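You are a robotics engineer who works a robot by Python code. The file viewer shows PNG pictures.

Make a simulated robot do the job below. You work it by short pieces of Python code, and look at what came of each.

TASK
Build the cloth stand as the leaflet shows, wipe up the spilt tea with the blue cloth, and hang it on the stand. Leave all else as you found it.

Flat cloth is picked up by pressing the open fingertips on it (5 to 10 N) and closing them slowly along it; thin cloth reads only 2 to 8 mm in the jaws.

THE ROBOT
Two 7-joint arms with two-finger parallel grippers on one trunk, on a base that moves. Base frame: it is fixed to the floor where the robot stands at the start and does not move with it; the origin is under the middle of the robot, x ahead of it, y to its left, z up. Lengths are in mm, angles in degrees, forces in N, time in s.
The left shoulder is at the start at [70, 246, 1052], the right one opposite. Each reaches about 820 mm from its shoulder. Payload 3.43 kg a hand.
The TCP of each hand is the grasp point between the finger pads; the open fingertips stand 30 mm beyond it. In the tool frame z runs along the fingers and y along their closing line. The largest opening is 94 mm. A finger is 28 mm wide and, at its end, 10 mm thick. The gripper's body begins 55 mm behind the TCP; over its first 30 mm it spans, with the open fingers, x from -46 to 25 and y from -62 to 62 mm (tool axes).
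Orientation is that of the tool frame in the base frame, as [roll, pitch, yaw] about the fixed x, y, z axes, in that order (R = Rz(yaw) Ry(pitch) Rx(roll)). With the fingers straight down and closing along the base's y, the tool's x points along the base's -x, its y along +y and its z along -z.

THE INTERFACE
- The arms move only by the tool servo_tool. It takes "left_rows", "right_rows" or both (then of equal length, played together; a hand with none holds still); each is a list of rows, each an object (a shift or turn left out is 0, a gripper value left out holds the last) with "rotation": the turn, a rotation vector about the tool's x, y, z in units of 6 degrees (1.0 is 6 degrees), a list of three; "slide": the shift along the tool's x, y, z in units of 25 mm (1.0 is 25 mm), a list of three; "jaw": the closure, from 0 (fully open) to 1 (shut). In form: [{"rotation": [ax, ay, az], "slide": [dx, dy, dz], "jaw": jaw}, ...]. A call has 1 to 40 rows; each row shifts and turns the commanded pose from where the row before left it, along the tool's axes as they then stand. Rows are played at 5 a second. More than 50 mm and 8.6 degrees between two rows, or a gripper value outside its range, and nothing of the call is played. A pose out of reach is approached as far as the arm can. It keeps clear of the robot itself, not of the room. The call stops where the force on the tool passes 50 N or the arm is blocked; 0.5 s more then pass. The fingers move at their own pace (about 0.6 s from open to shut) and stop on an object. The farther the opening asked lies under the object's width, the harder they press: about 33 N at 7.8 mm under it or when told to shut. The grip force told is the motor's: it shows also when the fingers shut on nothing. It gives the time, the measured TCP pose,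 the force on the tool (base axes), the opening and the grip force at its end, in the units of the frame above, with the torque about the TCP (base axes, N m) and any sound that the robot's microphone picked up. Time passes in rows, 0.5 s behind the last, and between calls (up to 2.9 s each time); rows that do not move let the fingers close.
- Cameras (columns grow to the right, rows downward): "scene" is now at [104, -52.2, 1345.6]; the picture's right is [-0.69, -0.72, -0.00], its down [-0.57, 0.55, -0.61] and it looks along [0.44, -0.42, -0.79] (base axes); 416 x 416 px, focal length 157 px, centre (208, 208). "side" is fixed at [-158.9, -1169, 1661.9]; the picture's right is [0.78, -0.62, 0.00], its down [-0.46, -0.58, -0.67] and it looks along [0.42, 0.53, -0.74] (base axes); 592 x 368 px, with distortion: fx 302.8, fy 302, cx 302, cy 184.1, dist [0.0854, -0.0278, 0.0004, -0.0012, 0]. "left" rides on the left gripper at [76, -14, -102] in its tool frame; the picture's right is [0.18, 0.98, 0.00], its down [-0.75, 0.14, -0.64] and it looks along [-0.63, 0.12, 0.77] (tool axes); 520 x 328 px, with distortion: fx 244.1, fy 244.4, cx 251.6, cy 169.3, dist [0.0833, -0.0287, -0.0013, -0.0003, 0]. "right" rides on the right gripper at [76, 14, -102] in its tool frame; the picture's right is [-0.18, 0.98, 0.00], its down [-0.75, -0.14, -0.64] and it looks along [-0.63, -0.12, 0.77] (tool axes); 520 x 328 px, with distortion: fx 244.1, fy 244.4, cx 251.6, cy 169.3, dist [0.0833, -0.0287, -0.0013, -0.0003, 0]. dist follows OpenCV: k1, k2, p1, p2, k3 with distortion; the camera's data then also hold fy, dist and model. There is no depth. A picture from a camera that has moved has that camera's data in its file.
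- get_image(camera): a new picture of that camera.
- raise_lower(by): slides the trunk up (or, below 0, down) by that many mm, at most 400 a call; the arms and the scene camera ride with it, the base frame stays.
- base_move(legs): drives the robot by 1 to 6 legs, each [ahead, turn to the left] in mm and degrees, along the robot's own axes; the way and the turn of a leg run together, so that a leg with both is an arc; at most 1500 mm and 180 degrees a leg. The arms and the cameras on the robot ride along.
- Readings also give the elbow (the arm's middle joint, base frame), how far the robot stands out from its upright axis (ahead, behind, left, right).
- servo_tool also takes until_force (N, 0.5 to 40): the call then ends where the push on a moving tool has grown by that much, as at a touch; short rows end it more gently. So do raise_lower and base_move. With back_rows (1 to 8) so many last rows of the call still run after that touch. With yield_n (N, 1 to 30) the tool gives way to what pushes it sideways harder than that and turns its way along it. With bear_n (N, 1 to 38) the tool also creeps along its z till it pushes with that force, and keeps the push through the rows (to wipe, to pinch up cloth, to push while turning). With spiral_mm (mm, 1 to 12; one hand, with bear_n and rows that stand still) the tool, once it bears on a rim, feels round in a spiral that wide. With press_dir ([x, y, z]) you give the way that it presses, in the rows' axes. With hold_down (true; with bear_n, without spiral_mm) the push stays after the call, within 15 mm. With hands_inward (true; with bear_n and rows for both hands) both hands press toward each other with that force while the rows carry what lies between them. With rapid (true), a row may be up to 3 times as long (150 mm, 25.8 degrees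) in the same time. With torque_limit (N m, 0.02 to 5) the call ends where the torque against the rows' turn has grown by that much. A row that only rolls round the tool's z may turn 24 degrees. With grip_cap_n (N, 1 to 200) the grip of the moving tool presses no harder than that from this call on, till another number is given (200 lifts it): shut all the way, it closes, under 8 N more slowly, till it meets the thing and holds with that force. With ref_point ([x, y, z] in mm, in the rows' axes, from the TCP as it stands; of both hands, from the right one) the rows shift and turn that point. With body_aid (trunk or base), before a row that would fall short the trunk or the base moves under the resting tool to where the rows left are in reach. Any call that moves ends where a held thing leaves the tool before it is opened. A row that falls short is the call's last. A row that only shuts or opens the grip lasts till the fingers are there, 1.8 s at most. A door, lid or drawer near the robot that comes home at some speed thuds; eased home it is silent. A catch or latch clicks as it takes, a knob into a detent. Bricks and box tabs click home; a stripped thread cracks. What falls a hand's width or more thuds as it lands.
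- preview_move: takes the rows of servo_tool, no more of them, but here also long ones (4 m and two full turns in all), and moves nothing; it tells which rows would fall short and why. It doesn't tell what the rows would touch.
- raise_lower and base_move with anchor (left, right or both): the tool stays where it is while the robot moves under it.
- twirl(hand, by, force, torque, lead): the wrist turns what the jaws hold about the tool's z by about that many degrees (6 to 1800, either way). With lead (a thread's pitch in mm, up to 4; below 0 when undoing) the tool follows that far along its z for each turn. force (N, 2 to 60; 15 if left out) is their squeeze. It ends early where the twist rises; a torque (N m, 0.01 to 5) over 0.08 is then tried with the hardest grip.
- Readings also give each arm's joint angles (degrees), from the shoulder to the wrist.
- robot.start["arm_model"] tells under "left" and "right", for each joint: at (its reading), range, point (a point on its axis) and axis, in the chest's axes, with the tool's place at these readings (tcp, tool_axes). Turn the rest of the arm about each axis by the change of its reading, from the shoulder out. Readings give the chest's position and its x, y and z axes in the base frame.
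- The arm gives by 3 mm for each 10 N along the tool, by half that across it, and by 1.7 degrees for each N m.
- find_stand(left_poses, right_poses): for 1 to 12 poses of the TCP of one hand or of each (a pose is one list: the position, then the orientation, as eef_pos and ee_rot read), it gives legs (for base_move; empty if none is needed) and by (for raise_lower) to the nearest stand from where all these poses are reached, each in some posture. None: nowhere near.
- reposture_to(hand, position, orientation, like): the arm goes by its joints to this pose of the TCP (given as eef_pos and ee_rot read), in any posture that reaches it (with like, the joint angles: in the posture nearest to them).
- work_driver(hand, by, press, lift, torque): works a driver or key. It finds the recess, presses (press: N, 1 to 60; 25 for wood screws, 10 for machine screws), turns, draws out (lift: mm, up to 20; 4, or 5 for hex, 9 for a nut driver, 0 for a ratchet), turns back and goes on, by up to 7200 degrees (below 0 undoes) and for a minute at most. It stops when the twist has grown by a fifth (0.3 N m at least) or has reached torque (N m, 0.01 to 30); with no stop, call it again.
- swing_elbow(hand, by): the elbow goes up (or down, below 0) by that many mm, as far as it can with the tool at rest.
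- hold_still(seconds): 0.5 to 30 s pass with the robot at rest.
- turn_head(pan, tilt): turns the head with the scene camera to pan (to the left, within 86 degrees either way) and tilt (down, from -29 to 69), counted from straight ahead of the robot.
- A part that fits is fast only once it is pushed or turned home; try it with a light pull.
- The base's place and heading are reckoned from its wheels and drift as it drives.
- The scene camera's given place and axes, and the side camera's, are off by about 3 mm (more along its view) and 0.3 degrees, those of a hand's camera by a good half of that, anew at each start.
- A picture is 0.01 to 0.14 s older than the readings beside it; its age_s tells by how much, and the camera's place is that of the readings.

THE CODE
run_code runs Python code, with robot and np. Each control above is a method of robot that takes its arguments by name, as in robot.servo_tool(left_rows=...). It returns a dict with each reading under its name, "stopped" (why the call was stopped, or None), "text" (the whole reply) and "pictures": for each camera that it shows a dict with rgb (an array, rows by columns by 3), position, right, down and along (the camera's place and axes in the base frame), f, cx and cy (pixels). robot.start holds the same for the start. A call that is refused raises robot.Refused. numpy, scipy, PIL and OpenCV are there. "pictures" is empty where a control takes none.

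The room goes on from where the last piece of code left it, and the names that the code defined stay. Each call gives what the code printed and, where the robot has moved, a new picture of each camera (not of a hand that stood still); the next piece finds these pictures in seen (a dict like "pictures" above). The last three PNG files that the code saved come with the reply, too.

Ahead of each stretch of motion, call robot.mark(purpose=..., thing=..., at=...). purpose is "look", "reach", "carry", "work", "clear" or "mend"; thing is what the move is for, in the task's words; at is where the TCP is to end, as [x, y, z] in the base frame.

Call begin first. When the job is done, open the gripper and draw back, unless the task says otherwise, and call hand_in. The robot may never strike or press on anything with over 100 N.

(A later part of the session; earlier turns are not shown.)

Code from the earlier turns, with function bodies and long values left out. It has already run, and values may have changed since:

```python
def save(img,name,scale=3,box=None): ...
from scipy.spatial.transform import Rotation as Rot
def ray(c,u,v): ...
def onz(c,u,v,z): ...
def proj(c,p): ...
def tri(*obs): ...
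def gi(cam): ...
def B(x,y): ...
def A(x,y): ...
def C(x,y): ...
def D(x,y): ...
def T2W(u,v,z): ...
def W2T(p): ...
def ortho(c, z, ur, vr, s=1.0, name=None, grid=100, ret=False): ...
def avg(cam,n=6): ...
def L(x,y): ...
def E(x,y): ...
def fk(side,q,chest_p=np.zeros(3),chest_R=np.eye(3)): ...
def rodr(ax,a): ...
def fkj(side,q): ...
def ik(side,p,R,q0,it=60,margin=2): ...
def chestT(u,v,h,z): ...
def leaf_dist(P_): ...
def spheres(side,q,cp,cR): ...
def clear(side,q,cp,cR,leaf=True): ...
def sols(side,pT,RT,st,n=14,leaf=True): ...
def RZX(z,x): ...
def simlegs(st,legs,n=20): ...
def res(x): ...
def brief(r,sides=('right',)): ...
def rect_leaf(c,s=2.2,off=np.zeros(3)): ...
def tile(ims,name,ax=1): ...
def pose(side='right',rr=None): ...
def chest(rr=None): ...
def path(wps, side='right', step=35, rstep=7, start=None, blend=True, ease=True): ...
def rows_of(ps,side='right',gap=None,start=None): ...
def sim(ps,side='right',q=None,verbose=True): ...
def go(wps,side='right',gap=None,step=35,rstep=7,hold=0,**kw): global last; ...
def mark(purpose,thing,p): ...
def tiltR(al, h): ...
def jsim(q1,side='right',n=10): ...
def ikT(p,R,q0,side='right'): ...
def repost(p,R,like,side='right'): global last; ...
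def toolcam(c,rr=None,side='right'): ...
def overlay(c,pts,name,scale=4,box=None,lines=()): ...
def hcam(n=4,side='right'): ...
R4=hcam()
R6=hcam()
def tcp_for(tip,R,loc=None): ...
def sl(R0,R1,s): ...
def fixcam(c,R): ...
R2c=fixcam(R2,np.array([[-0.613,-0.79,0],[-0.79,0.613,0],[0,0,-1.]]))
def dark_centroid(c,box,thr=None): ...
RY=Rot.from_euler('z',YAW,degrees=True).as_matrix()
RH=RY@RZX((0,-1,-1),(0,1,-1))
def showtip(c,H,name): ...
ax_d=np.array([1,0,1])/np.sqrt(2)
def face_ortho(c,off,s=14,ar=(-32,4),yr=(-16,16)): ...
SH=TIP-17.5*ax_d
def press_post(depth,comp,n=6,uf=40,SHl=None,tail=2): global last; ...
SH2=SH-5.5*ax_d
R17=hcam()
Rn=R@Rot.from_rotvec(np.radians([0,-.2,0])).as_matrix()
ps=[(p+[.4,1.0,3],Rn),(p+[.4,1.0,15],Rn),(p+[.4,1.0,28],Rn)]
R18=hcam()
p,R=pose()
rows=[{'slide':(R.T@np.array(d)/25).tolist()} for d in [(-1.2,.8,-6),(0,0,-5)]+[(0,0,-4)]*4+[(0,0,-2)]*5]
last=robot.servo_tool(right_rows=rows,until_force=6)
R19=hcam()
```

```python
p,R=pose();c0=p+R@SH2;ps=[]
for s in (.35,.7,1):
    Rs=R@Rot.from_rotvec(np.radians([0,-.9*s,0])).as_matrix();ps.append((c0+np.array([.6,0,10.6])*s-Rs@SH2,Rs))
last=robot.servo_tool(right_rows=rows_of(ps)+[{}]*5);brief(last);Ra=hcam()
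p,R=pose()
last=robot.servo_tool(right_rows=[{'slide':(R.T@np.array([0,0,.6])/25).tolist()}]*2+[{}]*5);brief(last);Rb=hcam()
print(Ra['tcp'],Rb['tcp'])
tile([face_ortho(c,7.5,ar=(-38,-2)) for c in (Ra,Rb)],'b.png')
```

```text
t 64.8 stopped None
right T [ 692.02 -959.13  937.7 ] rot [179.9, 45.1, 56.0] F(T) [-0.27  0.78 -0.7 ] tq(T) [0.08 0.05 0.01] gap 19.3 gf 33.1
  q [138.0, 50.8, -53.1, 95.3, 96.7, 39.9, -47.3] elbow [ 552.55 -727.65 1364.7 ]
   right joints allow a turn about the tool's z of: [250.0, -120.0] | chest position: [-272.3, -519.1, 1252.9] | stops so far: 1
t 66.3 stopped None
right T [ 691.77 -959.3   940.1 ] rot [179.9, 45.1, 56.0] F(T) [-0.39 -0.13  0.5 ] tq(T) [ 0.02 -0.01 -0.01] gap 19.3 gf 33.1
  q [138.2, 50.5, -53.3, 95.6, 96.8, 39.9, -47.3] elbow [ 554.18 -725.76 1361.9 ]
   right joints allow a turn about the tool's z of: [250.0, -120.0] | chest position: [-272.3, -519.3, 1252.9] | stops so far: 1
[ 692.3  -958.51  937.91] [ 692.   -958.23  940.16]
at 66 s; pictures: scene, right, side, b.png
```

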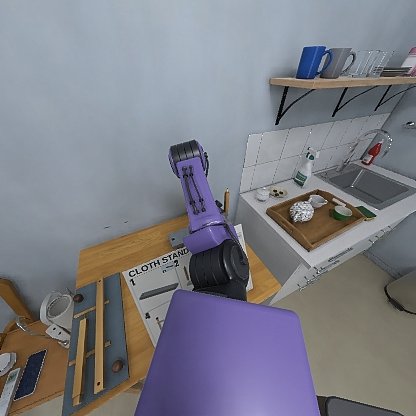

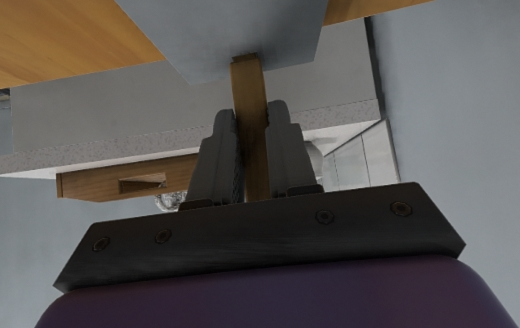

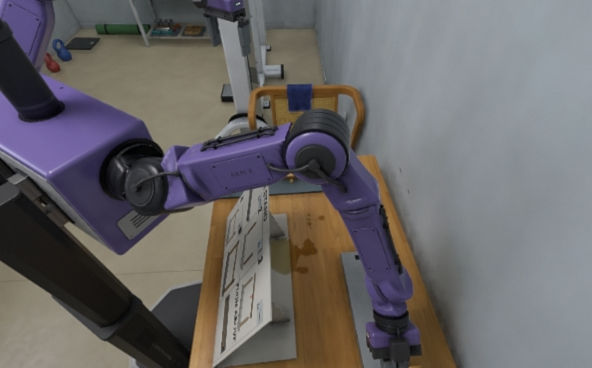

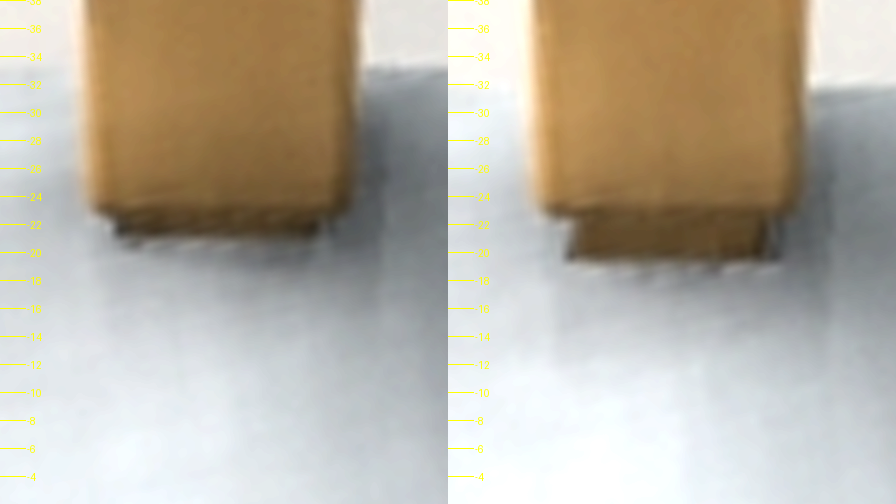

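```python
p,R=pose()
last=robot.servo_tool(right_rows=[{'slide':(R.T@np.array([0,0,-3.5])/25).tolist()}]*2+[{},{'jaw':.55},{}]);brief(last)
Rc=hcam();save(Rc['rgb'],'a.png',4,(140,0,400,230))
p,R=pose()
RA=RY@tiltR(50,(-1,0,0));hovA=np.array((470,-260,990.))
wps=[(p+[0,70,45],R),((660,-560,1030),RH),((590,-330,1030),sl(RH,RA,.7)),(hovA,RA)]
ps=path(wps,step=42,rstep=7.5);print(len(ps));sim(ps);print(robot.preview_move(right_rows=rows_of(ps))['text'])
```

```text
t 67.7 stopped None
right T [ 692.61 -959.11  934.  ] rot [179.6, 44.7, 55.6] F(T) [-0.04 -0.86 -0.1 ] tq(T) [ 0.01 -0.03 -0.01] gap 42.2 gf 0.2
  q [137.4, 51.4, -52.5, 95.0, 96.2, 39.7, -46.3] elbow [ 558.54 -730.44 1360.4 ]
   right joints allow a turn about the tool's z of: [250.0, -120.0] | chest position: [-272.6, -518.8, 1252.9] | stops so far: 1
28
0 [ 693. -942.  945.] [139.  49. -52.  97.  97.  41. -47.] elb [ 553. -721. 1372.] clr 85 dq 3
3 [ 687. -830.  988.] [142.  35. -43. 107. 101.  53. -47.] elb [ 531. -669. 1418.] clr 127 dq 5
6 [ 675. -709. 1007.] [140.  26. -27. 108. 107.  66. -47.] elb [ 514. -621. 1431.] clr 138 dq 5
9 [ 663. -589. 1025.] [135.  18. -13. 100. 113.  81. -50.] elb [ 498. -571. 1427.] clr 126 dq 5
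12 [ 646. -515. 1030.] [136.  20.  -4.  97. 116.  83. -63.] elb [ 499. -578. 1429.] clr 113 dq 5
15 [ 628. -456. 1030.] [136.  26.   5.  93. 120.  82. -78.] elb [ 515. -597. 1420.] clr 109 dq 5
18 [ 610. -397. 1030.] [131.  31.  15.  87. 125.  84. -96.] elb [ 533. -602. 1395.] clr 118 dq 6
21 [ 591. -339. 1029.] [ 121.   33.   26.   76.  130.   89. -117.] elb [ 547. -588. 1358.] clr 139 dq 7
24 [ 529. -294. 1010.] [ 111.   32.   37.   74.  137.   88. -132.] elb [ 553. -571. 1320.] clr 124 dq 5
27 [ 470. -260.  990.] [ 100.   29.   45.   70.  142.   89. -146.] elb [ 548. -546. 1280.] clr 100 dq 3
every row is in reach
at 68 s; pictures: scene, right, side, a.png
```

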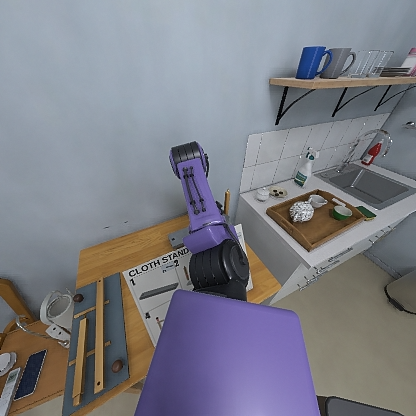

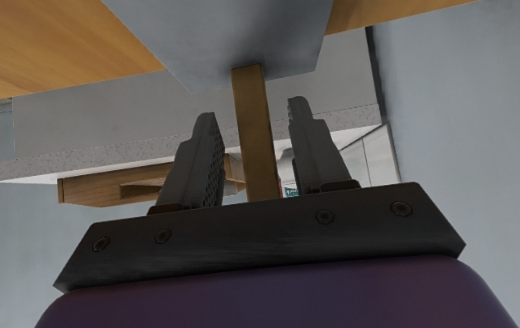

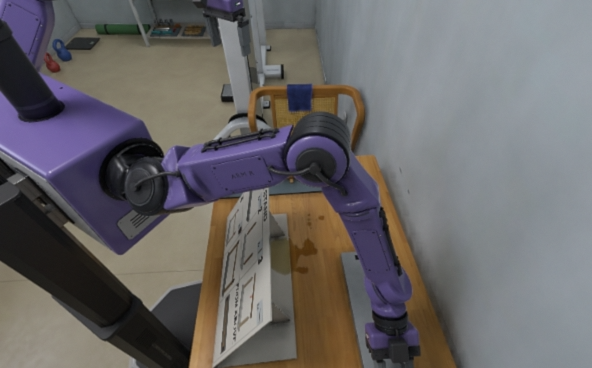

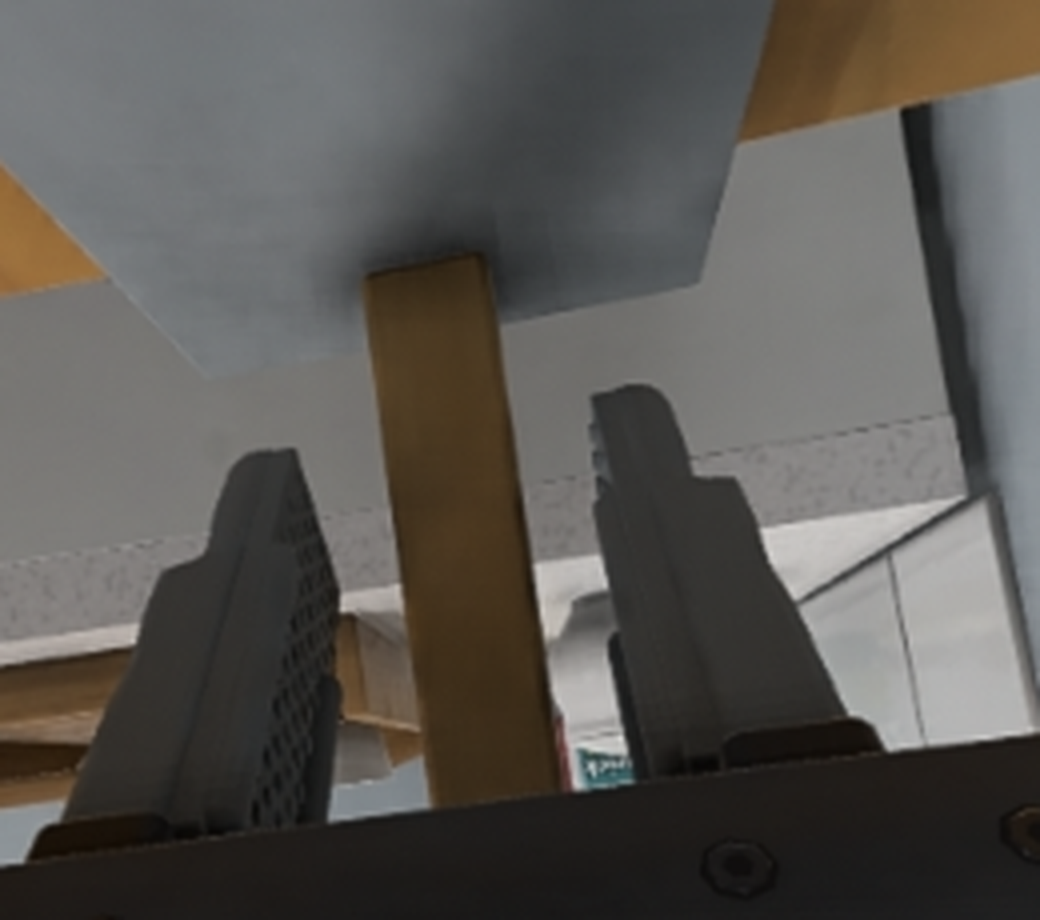

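```python
mark("reach","second post",(367,-259,898))
go(wps,gap=40,step=42,rstep=7.5)
RA1=hcam();save(RA1['rgb'],'a.png',2.5)
tile([ortho(c,885,(270,530),(-330,-220),3.8,grid=20) for c in (RA1,R4,R2c)],'b.png')
print(W2T(RA1['position']))
```

```text
t 73.9 stopped None
right T [ 467.21 -261.53  985.8 ] rot [-179.6, -50.3, 145.8] F(T) [ 0.36 -0.    0.6 ] tq(T) [-0.01  0.03 -0.01] gap 40.3 gf 0.1
  q [98.5, 29.7, 48.2, 69.5, 138.6, 89.6, -144.9] elbow [ 551.32 -551.15 1273.9 ]
   right joints allow a turn about the tool's z of: [330.0, -30.0] | chest position: [-272.4, -519.1, 1253.2] | stops so far: 1
   clearance 95
[ 498.62 -248.16 1108.54]
at 74 s; pictures: scene, right, side, a.png, b.png
```

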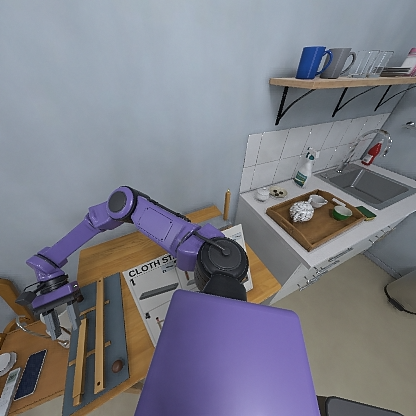

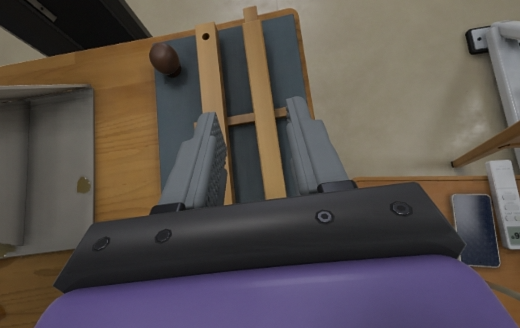

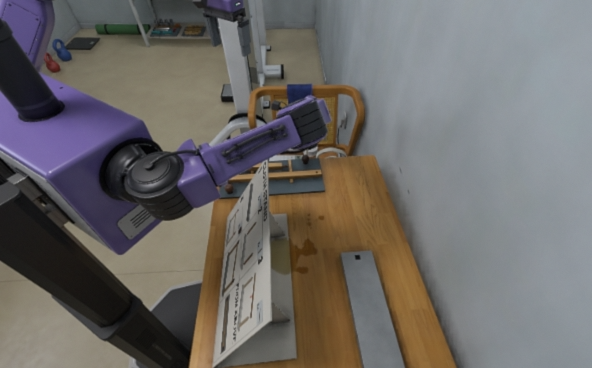

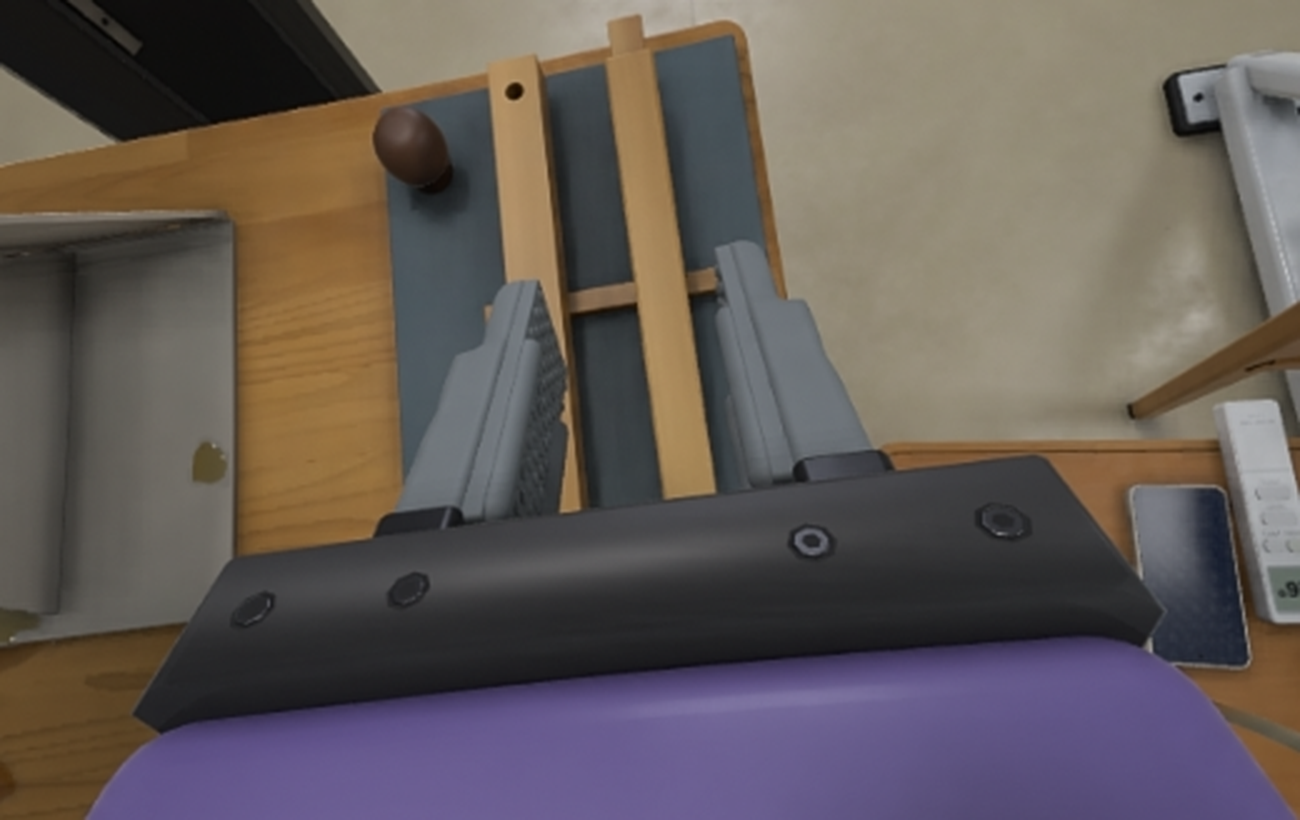

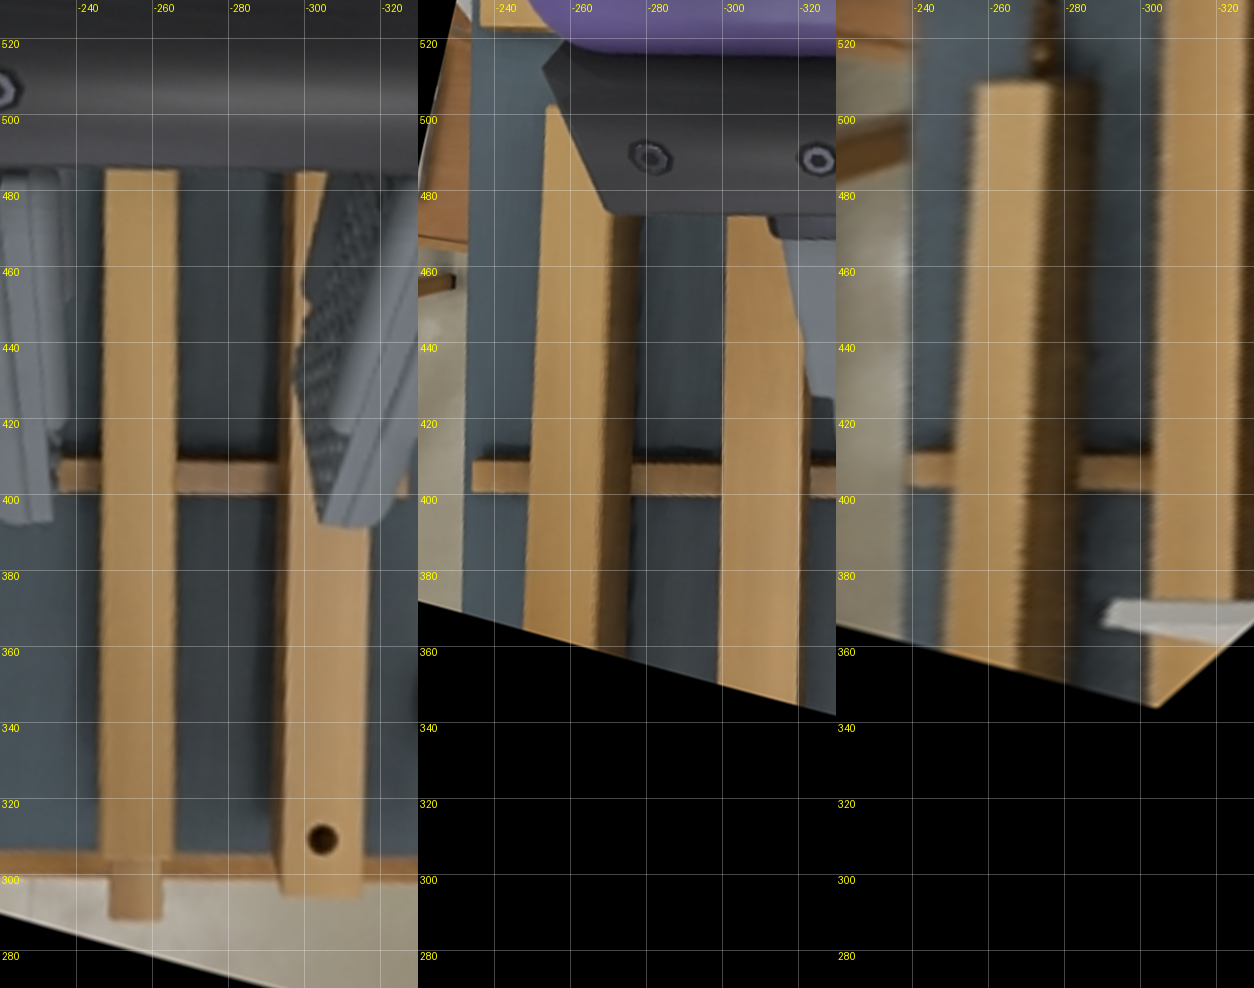

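```python
RA=Rot.from_euler('z',-.35,degrees=True).as_matrix()@tiltR(48.5,(-1,0,0));gA=np.array((372.6,-256.7,896.3))
mark("reach","second post",gA)
go([(gA+[22,0,32],RA),(gA,RA)],gap=34,step=25)
RA2=hcam();save(RA2['rgb'],'a.png',4,(140,0,400,230));print(RA2['tcp'])
tile([ortho(c,888,(270,420),(-300,-220),6,grid=10) for c in (RA1,RA2)],'b.png')
```

```text
t 75.8 stopped None
right T [ 371.81 -256.36  895.7 ] rot [179.9, -48.6, 146.8] F(T) [-0.14 -0.33 -0.3 ] tq(T) [-0.03  0.01 -0.03] gap 34.2 gf 0.1
  q [88.3, 23.9, 51.1, 75.3, 140.9, 68.7, -134.7] elbow [ 534.48 -521.54 1225.7 ]
   right joints allow a turn about the tool's z of: [310.0, -40.0] | chest position: [-272.4, -518.9, 1253.2] | stops so far: 1
   clearance 41
[ 371.73 -255.56  895.76]
at 76 s; pictures: scene, right, side, a.png, b.png
```

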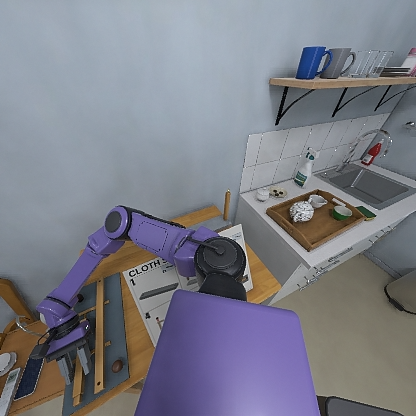

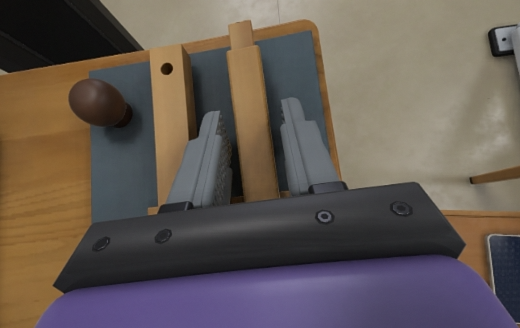

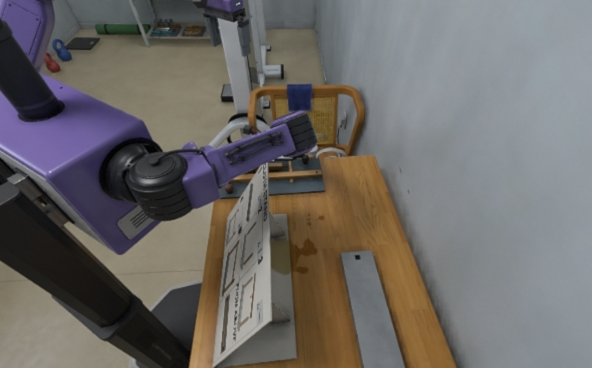

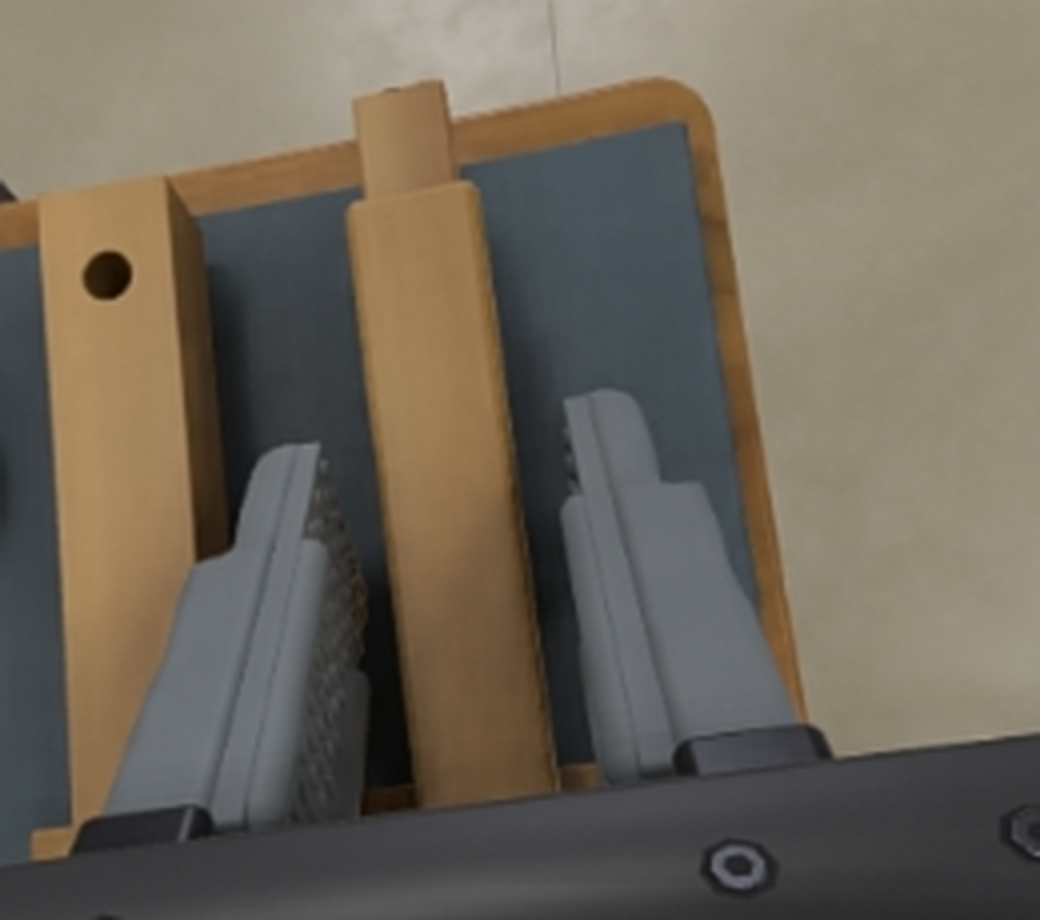

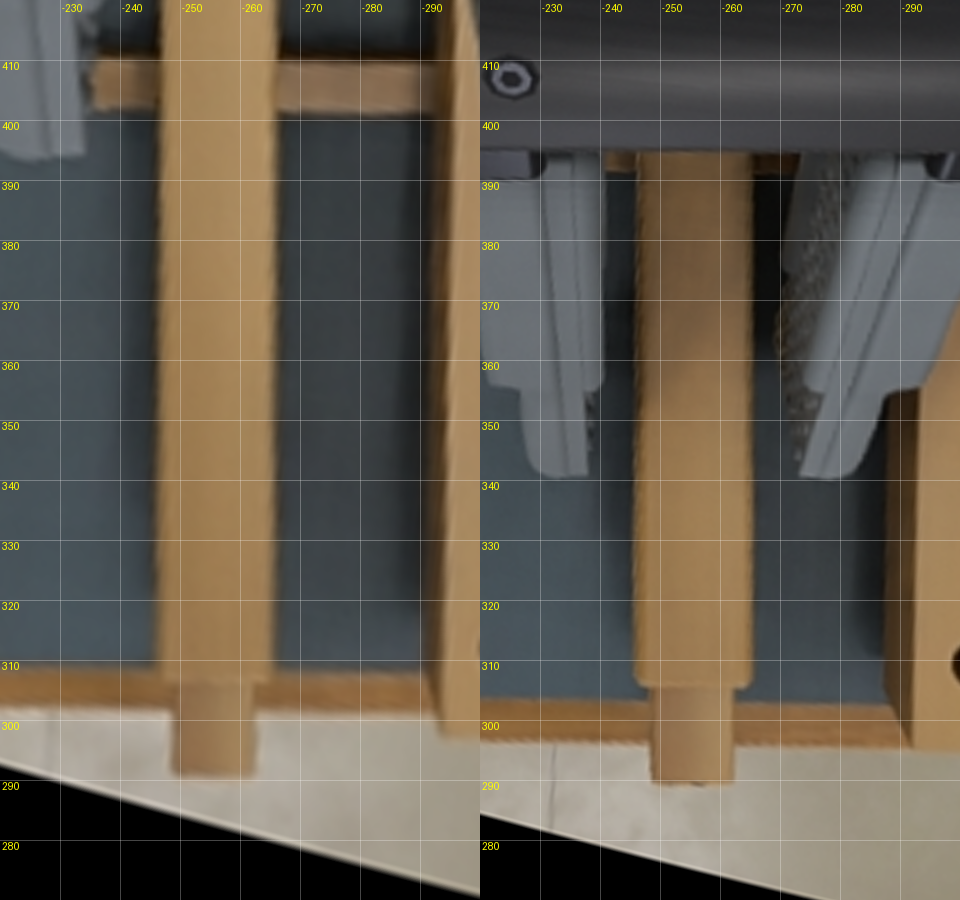

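```python
last=robot.servo_tool(right_rows=[{'jaw':.76},{'jaw':1.0},{}]);brief(last)
RA3=hcam()
TIP=np.array([43.1,0,73.2]);H1=np.array((697.2,-660.6,876.2))
p,R=pose()
wps=[(p+[8,0,55],R),((590,-350,1010),sl(R,RH,.45)),(tcp_for(H1+[0,40,40],RH),RH),(tcp_for(H1+[0,0,9],RH),RH)]
ps=path(wps,step=38);print(len(ps));sim(ps);pv=robot.preview_move(right_rows=rows_of(ps))['text'];print(pv)
print([ (a+b@TIP).round().tolist() for a,b in ps[::2]])
if 18<last['right_finger_gap']<21 and 'every row' in pv:
    mark("carry","second post",tcp_for(H1-[0,0,17],RH))
    go(wps,step=38)
    RA4=hcam();showtip(RA4,H1,'a.png')
    tile([face_ortho(c,7,ar=(-32,14)) for c in (RA3,RA4)],'b.png')
```

```text
t 77.0 stopped None
right T [ 371.86 -256.44  895.5 ] rot [179.9, -48.6, 146.8] F(T) [-0.8   0.31  0.8 ] tq(T) [ 0.02 -0.03 -0.03] gap 23.2 gf 33.1
  q [88.2, 24.0, 51.1, 75.3, 140.9, 68.6, -134.7] elbow [ 534.48 -521.54 1225.7 ]
   right joints allow a turn about the tool's z of: [310.0, -40.0] | chest position: [-272.5, -518.9, 1253.2] | stops so far: 1
22
0 [ 374. -256.  913.] [  91.   25.   51.   78.  141.   69. -134.] elb [ 539. -527. 1238.] clr 50 dq 2
3 [ 431. -279.  965.] [ 104.   31.   44.   85.  137.   72. -121.] elb [ 552. -557. 1296.] clr 92 dq 5
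6 [ 509. -314.  987.] [ 115.   32.   34.   86.  131.   76. -108.] elb [ 549. -576. 1339.] clr 111 dq 4
9 [ 583. -351. 1007.] [122.  30.  24.  82. 125.  83. -98.] elb [ 539. -579. 1367.] clr 121 dq 3
12 [ 621. -422. 1007.] [129.  29.  12.  89. 119.  82. -83.] elb [ 531. -592. 1393.] clr 115 dq 5
15 [ 654. -497. 1003.] [132.  27.   1.  93. 114.  81. -69.] elb [ 523. -592. 1406.] clr 129 dq 5
18 [ 686. -573. 1000.] [131.  24.  -9.  93. 110.  81. -56.] elb [ 522. -582. 1402.] clr 126 dq 4
21 [ 698. -639.  967.] [127.  27. -14.  94. 108.  74. -48.] elb [ 537. -591. 1382.] clr 106 dq 2
every row is in reach
[[291.0, -256.0, 897.0], [323.0, -263.0, 936.0], [380.0, -280.0, 938.0], [439.0, -299.0, 941.0], [500.0, -321.0, 944.0], [549.0, -357.0, 942.0], [583.0, -411.0, 932.0], [616.0, -468.0, 924.0], [649.0, -527.0, 919.0], [681.0, -588.0, 916.0], [697.0, -647.0, 896.0]]
at 77 s; pictures: scene, right, side
```

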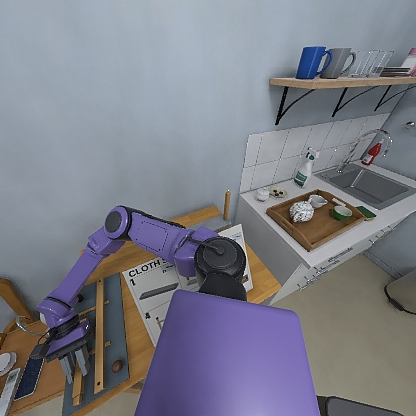

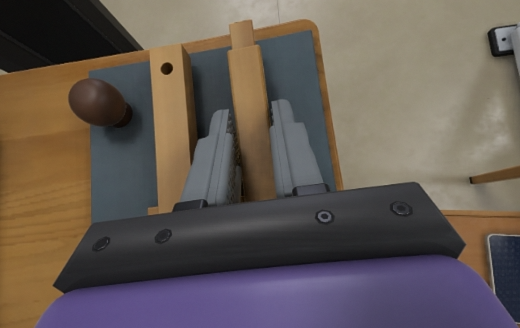

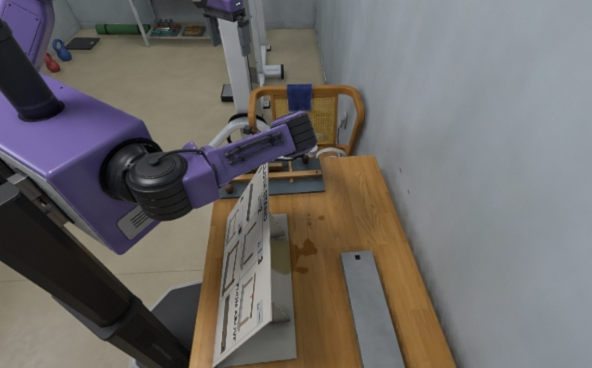

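```python
tile([overlay(c,[],None,7,(205,80,305,215)) for c in (R6,RA3)],'a.png')
```

```text
at 77 s; pictures: a.png
```

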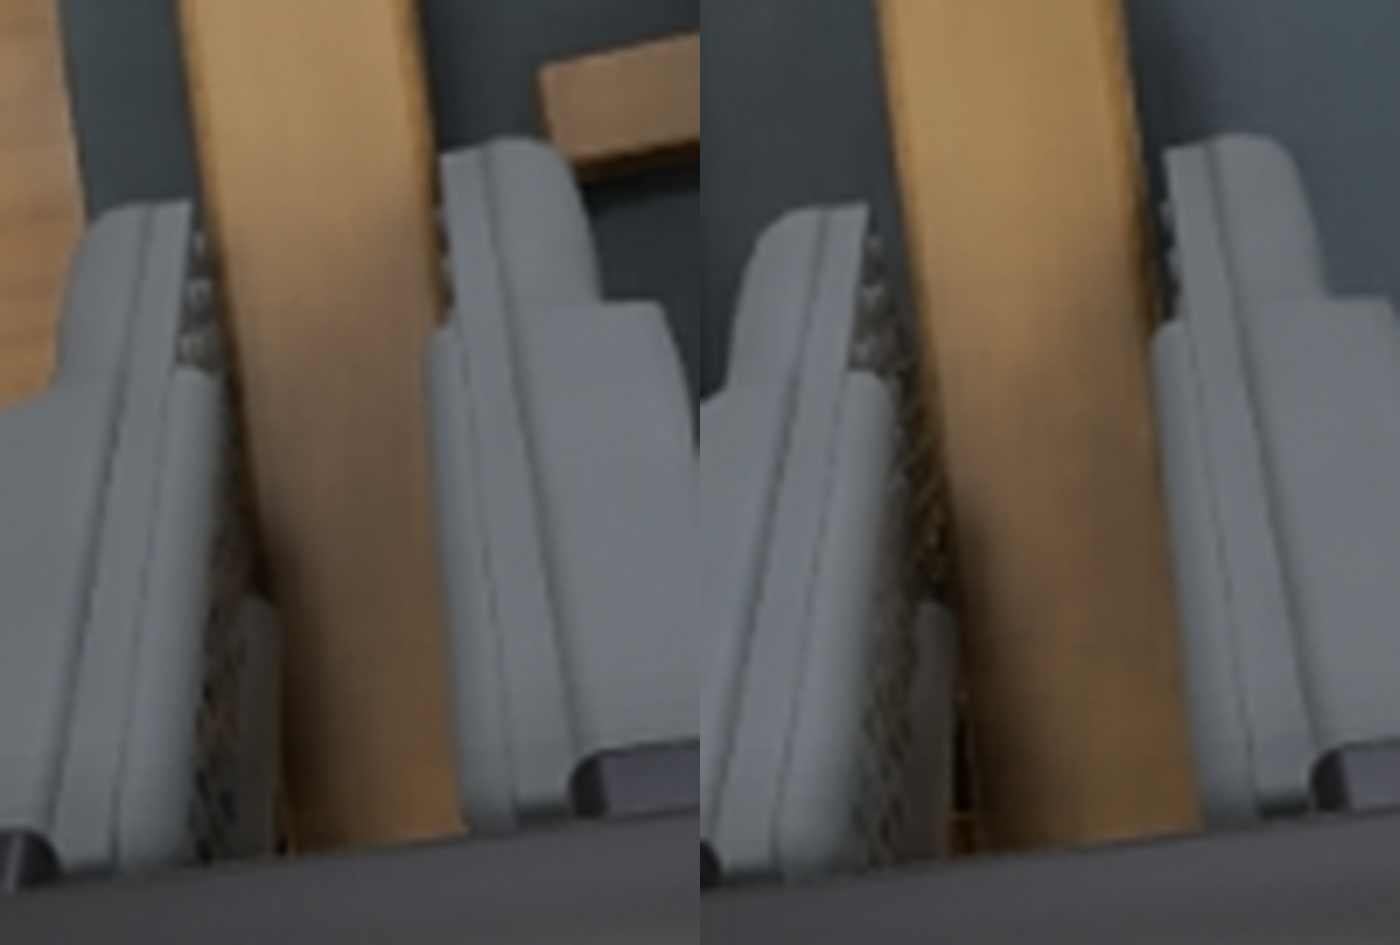

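```python
p,R=pose()
mark("mend","second post",p+[0,0,4])
last=robot.servo_tool(right_rows=[{'jaw':.68},{'slide':(R.T@np.array([.25,0,4.])/25).tolist()},{},{'jaw':1.0},{}]);brief(last)
RA3=hcam()
TIP=np.array([(82.2-25.3)*.7071,0,(82.2+25.3)*.7071])
p,R=pose()
wps=[(p+[8,0,55],R),((590,-350,1010),sl(R,RH,.45)),(tcp_for(H1+[0,40,40],RH),RH),(tcp_for(H1+[0,0,9],RH),RH)]
if 18<last['right_finger_gap']<20.5:
    mark("carry","second post",tcp_for(H1-[0,0,17],RH))
    go(wps,step=38)
    RA4=hcam();showtip(RA4,H1,'a.png')
    tile([face_ortho(c,7,ar=(-32,14)) for c in (RA3,RA4)],'b.png')
```

```text
t 78.7 stopped None
right T [ 373.19 -256.65  899.2 ] rot [179.9, -48.6, 146.8] F(T) [-0.55  0.12  0.  ] tq(T) [0.   0.   0.01] gap 19.5 gf 33.1
  q [88.8, 24.3, 51.2, 75.9, 140.8, 68.8, -134.4] elbow [ 537.29 -525.32 1229.6 ]
   right joints allow a turn about the tool's z of: [310.0, -40.0] | chest position: [-272.3, -518.9, 1253.2] | stops so far: 1
t 83.7 stopped None
right T [ 693.11 -633.98  969.4 ] rot [179.8, 45.0, 55.9] F(T) [-0.11 -0.19 -0.5 ] tq(T) [0.04 0.01 0.03] gap 19.5 gf 32.7
  q [126.7, 25.2, -14.8, 94.7, 109.9, 73.6, -48.3] elbow [ 531.73 -581.75 1382.9 ]
   right joints allow a turn about the tool's z of: [240.0, -120.0] | chest position: [-273.0, -519.1, 1253.6] | stops so far: 1
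   clearance 109
tip [ 693.13 -658.71  887.64]
at 84 s; pictures: scene, right, side, a.png, b.png
```

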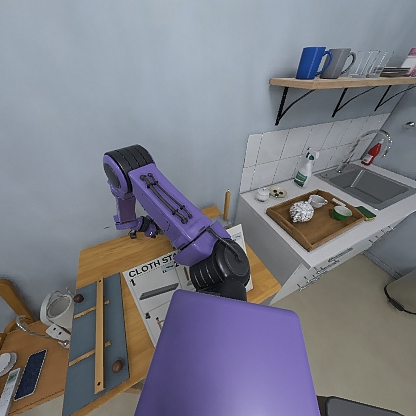

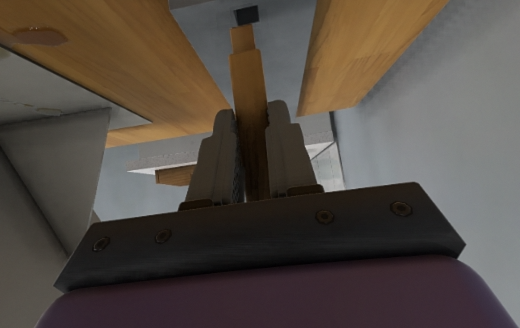

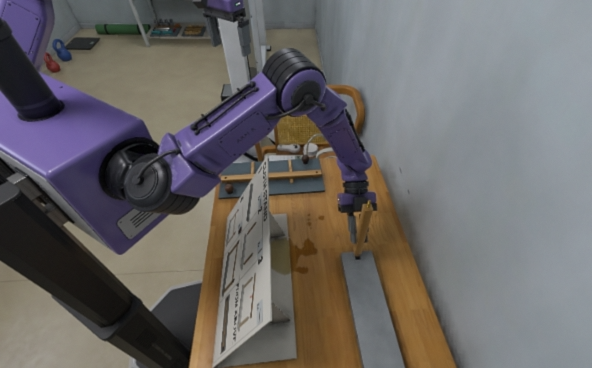

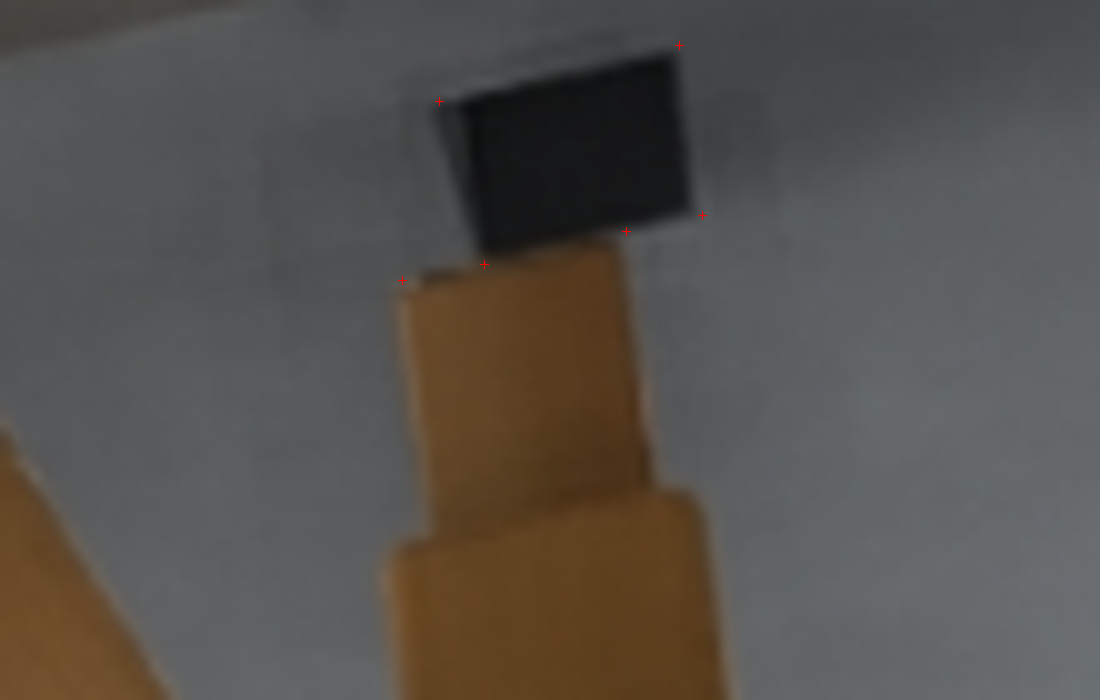

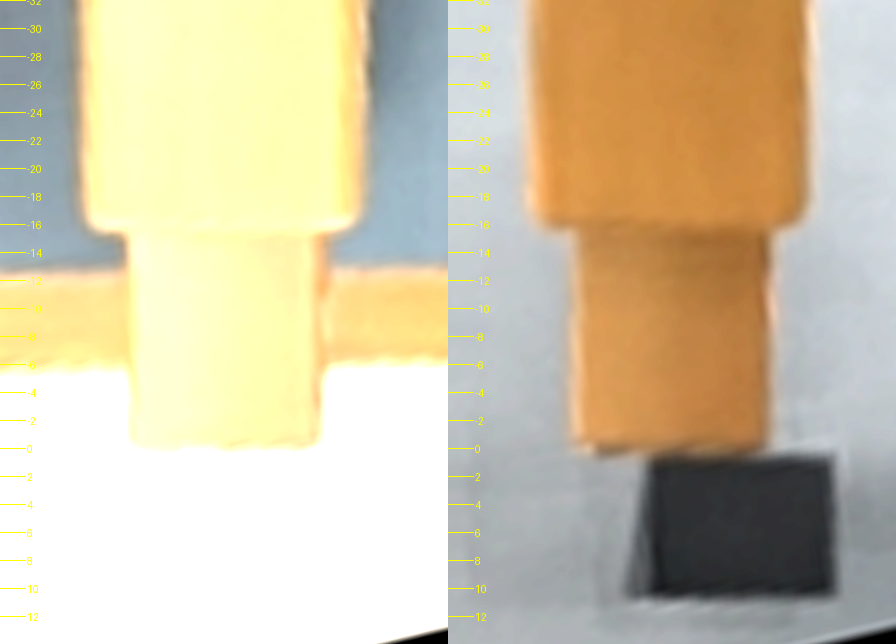

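```python
p,R=pose()
rows=[{'slide':(R.T@np.array(d)/25).tolist()} for d in [(2.6,-1.3,-3),(1.3,-.6,-3),(0,0,-2.5)]+[(0,0,-2)]*3+[(0,0,-3)]*4+[(0,0,-2)]*4]
last=robot.servo_tool(right_rows=rows,until_force=5);brief(last)
RA5=hcam();showtip(RA5,H1,'a.png');face_ortho(RA5,7,ar=(-32,14)).save('b.png')
```

```text
t 85.7 stopped stopped in row 7 (right hand): the force on the tool changed by as much as was asked; the commanded pose now lies on the row's line, as far along as the tool got
right T [ 700.05 -636.04  959.7 ] rot [179.9, 45.2, 55.9] F(T) [ 0.44 -0.67  0.2 ] tq(T) [-0.04  0.01  0.  ] gap 19.5 gf 32.4
  q [124.2, 26.3, -14.2, 92.2, 109.6, 73.3, -48.5] elbow [ 536.55 -584.59 1373.8 ]
   right joints allow a turn about the tool's z of: [240.0, -120.0] | chest position: [-273.3, -519.1, 1253.5] | stops so far: 1 | stopped in row 7 (right hand): the force on the tool changed by as much as was asked; the commanded pose now lies on the row's line, as far along as the tool got
tip [ 699.61 -660.63  877.16]
at 86 s; pictures: scene, right, side, a.png, b.png
```

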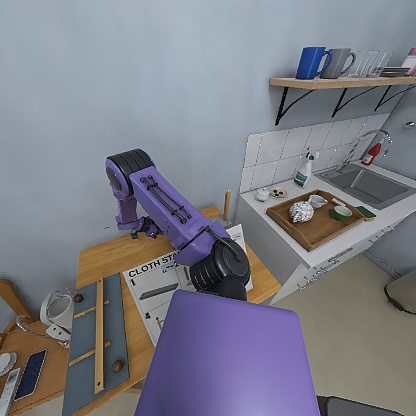

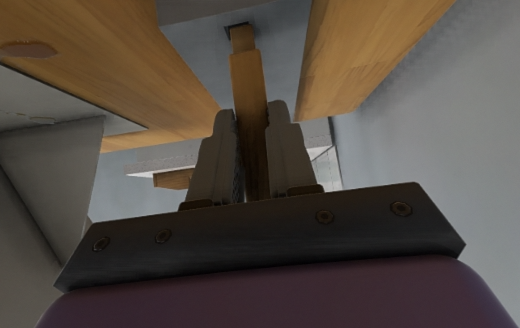

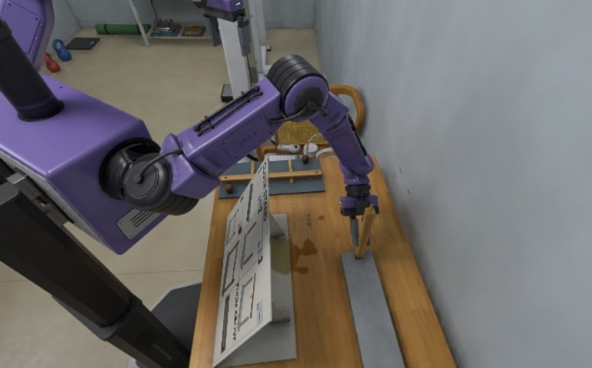

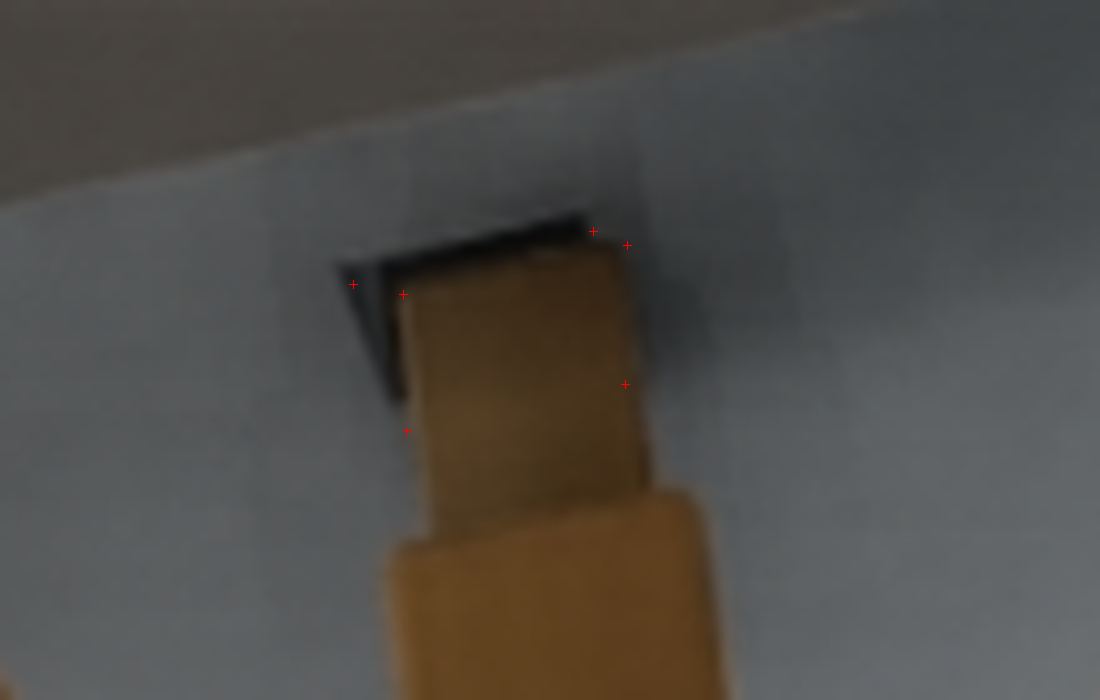

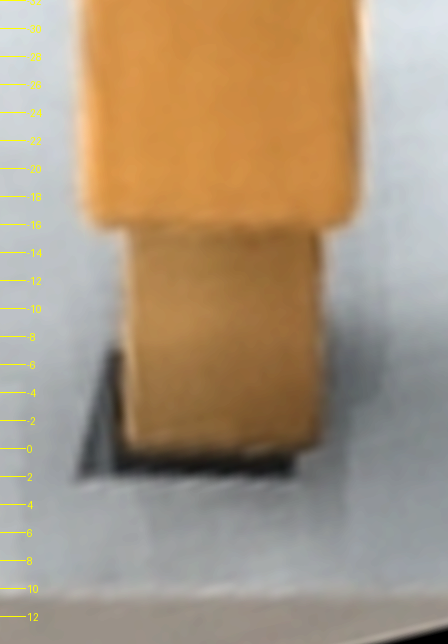

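```python
p,R=pose()
mark("work","second post",p+[-2.6,1,-18])
last=robot.servo_tool(right_rows=[{'slide':(R.T@np.array([-2.5,1.0,.4])/25).tolist()}]);brief(last)
RA6=hcam();face_ortho(RA6,7,ar=(-32,14)).save('b.png');print(RA6['tcp'])
```

```text
t 86.2 stopped None
right T [ 698.54 -634.99  957.4 ] rot [179.9, 45.1, 56.0] F(T) [-0.36  0.   -1.1 ] tq(T) [-0.01 -0.03  0.01] gap 19.5 gf 33.0
  q [124.3, 26.2, -14.1, 92.6, 109.6, 73.1, -48.1] elbow [ 536.26 -582.86 1377.7 ]
   right joints allow a turn about the tool's z of: [240.0, -120.0] | chest position: [-273.0, -519.2, 1253.6] | stops so far: 1
[ 698.18 -634.78  958.31]
at 86 s; pictures: scene, side, b.png
```

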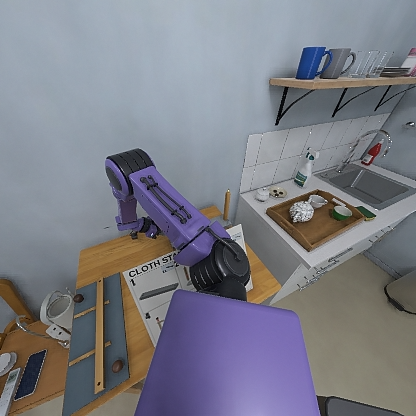

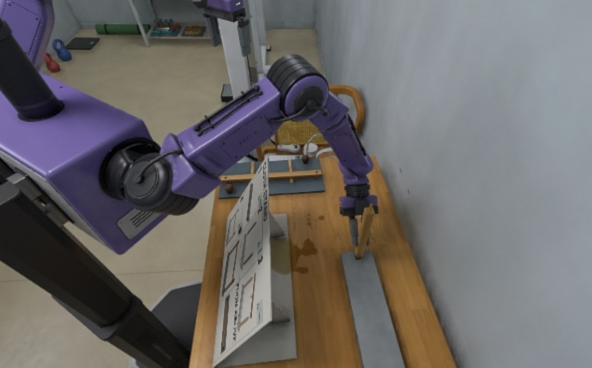

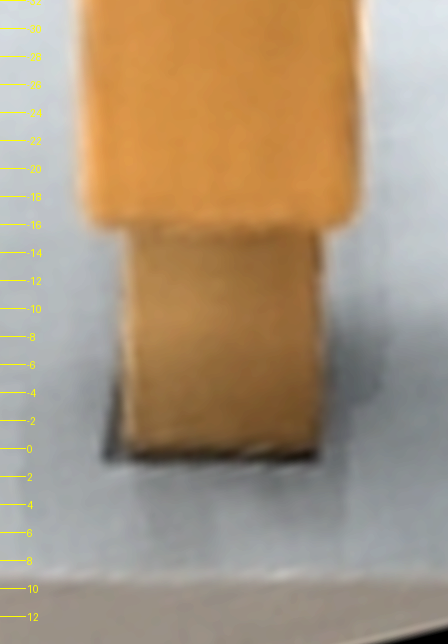

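```python
p,R=pose()
rows=[{'slide':(R.T@np.array(d)/25).tolist()} for d in [(-.8,0,-.3),(0,0,-1.5),(0,0,-2)]+[(0,0,-3)]*4+[(0,0,-2)]*4]
last=robot.servo_tool(right_rows=rows,until_force=6);brief(last)
RA7=hcam();face_ortho(RA7,7,ar=(-32,14)).save('b.png');print(RA7['tcp'])
```

```text
t 88.9 stopped stopped in row 11 (right hand): the force on the tool changed by as much as was asked; the commanded pose now lies on the row's line, as far along as the tool got
right T [ 698.16 -636.07  941.4 ] rot [179.9, 45.2, 56.0] F(T) [-0.16  0.61  0.9 ] tq(T) [-0.    0.02 -0.01] gap 19.5 gf 33.5
  q [121.1, 27.0, -12.6, 90.8, 109.3, 72.3, -46.8] elbow [ 542.   -580.68 1361.  ]
   right joints allow a turn about the tool's z of: [240.0, -120.0] | chest position: [-273.3, -519.1, 1253.5] | stops so far: 1 | stopped in row 11 (right hand): the force on the tool changed by as much as was asked; the commanded pose now lies on the row's line, as far along as the tool got
[ 698.08 -635.28  941.47]
at 89 s; pictures: scene, right, side, b.png
```

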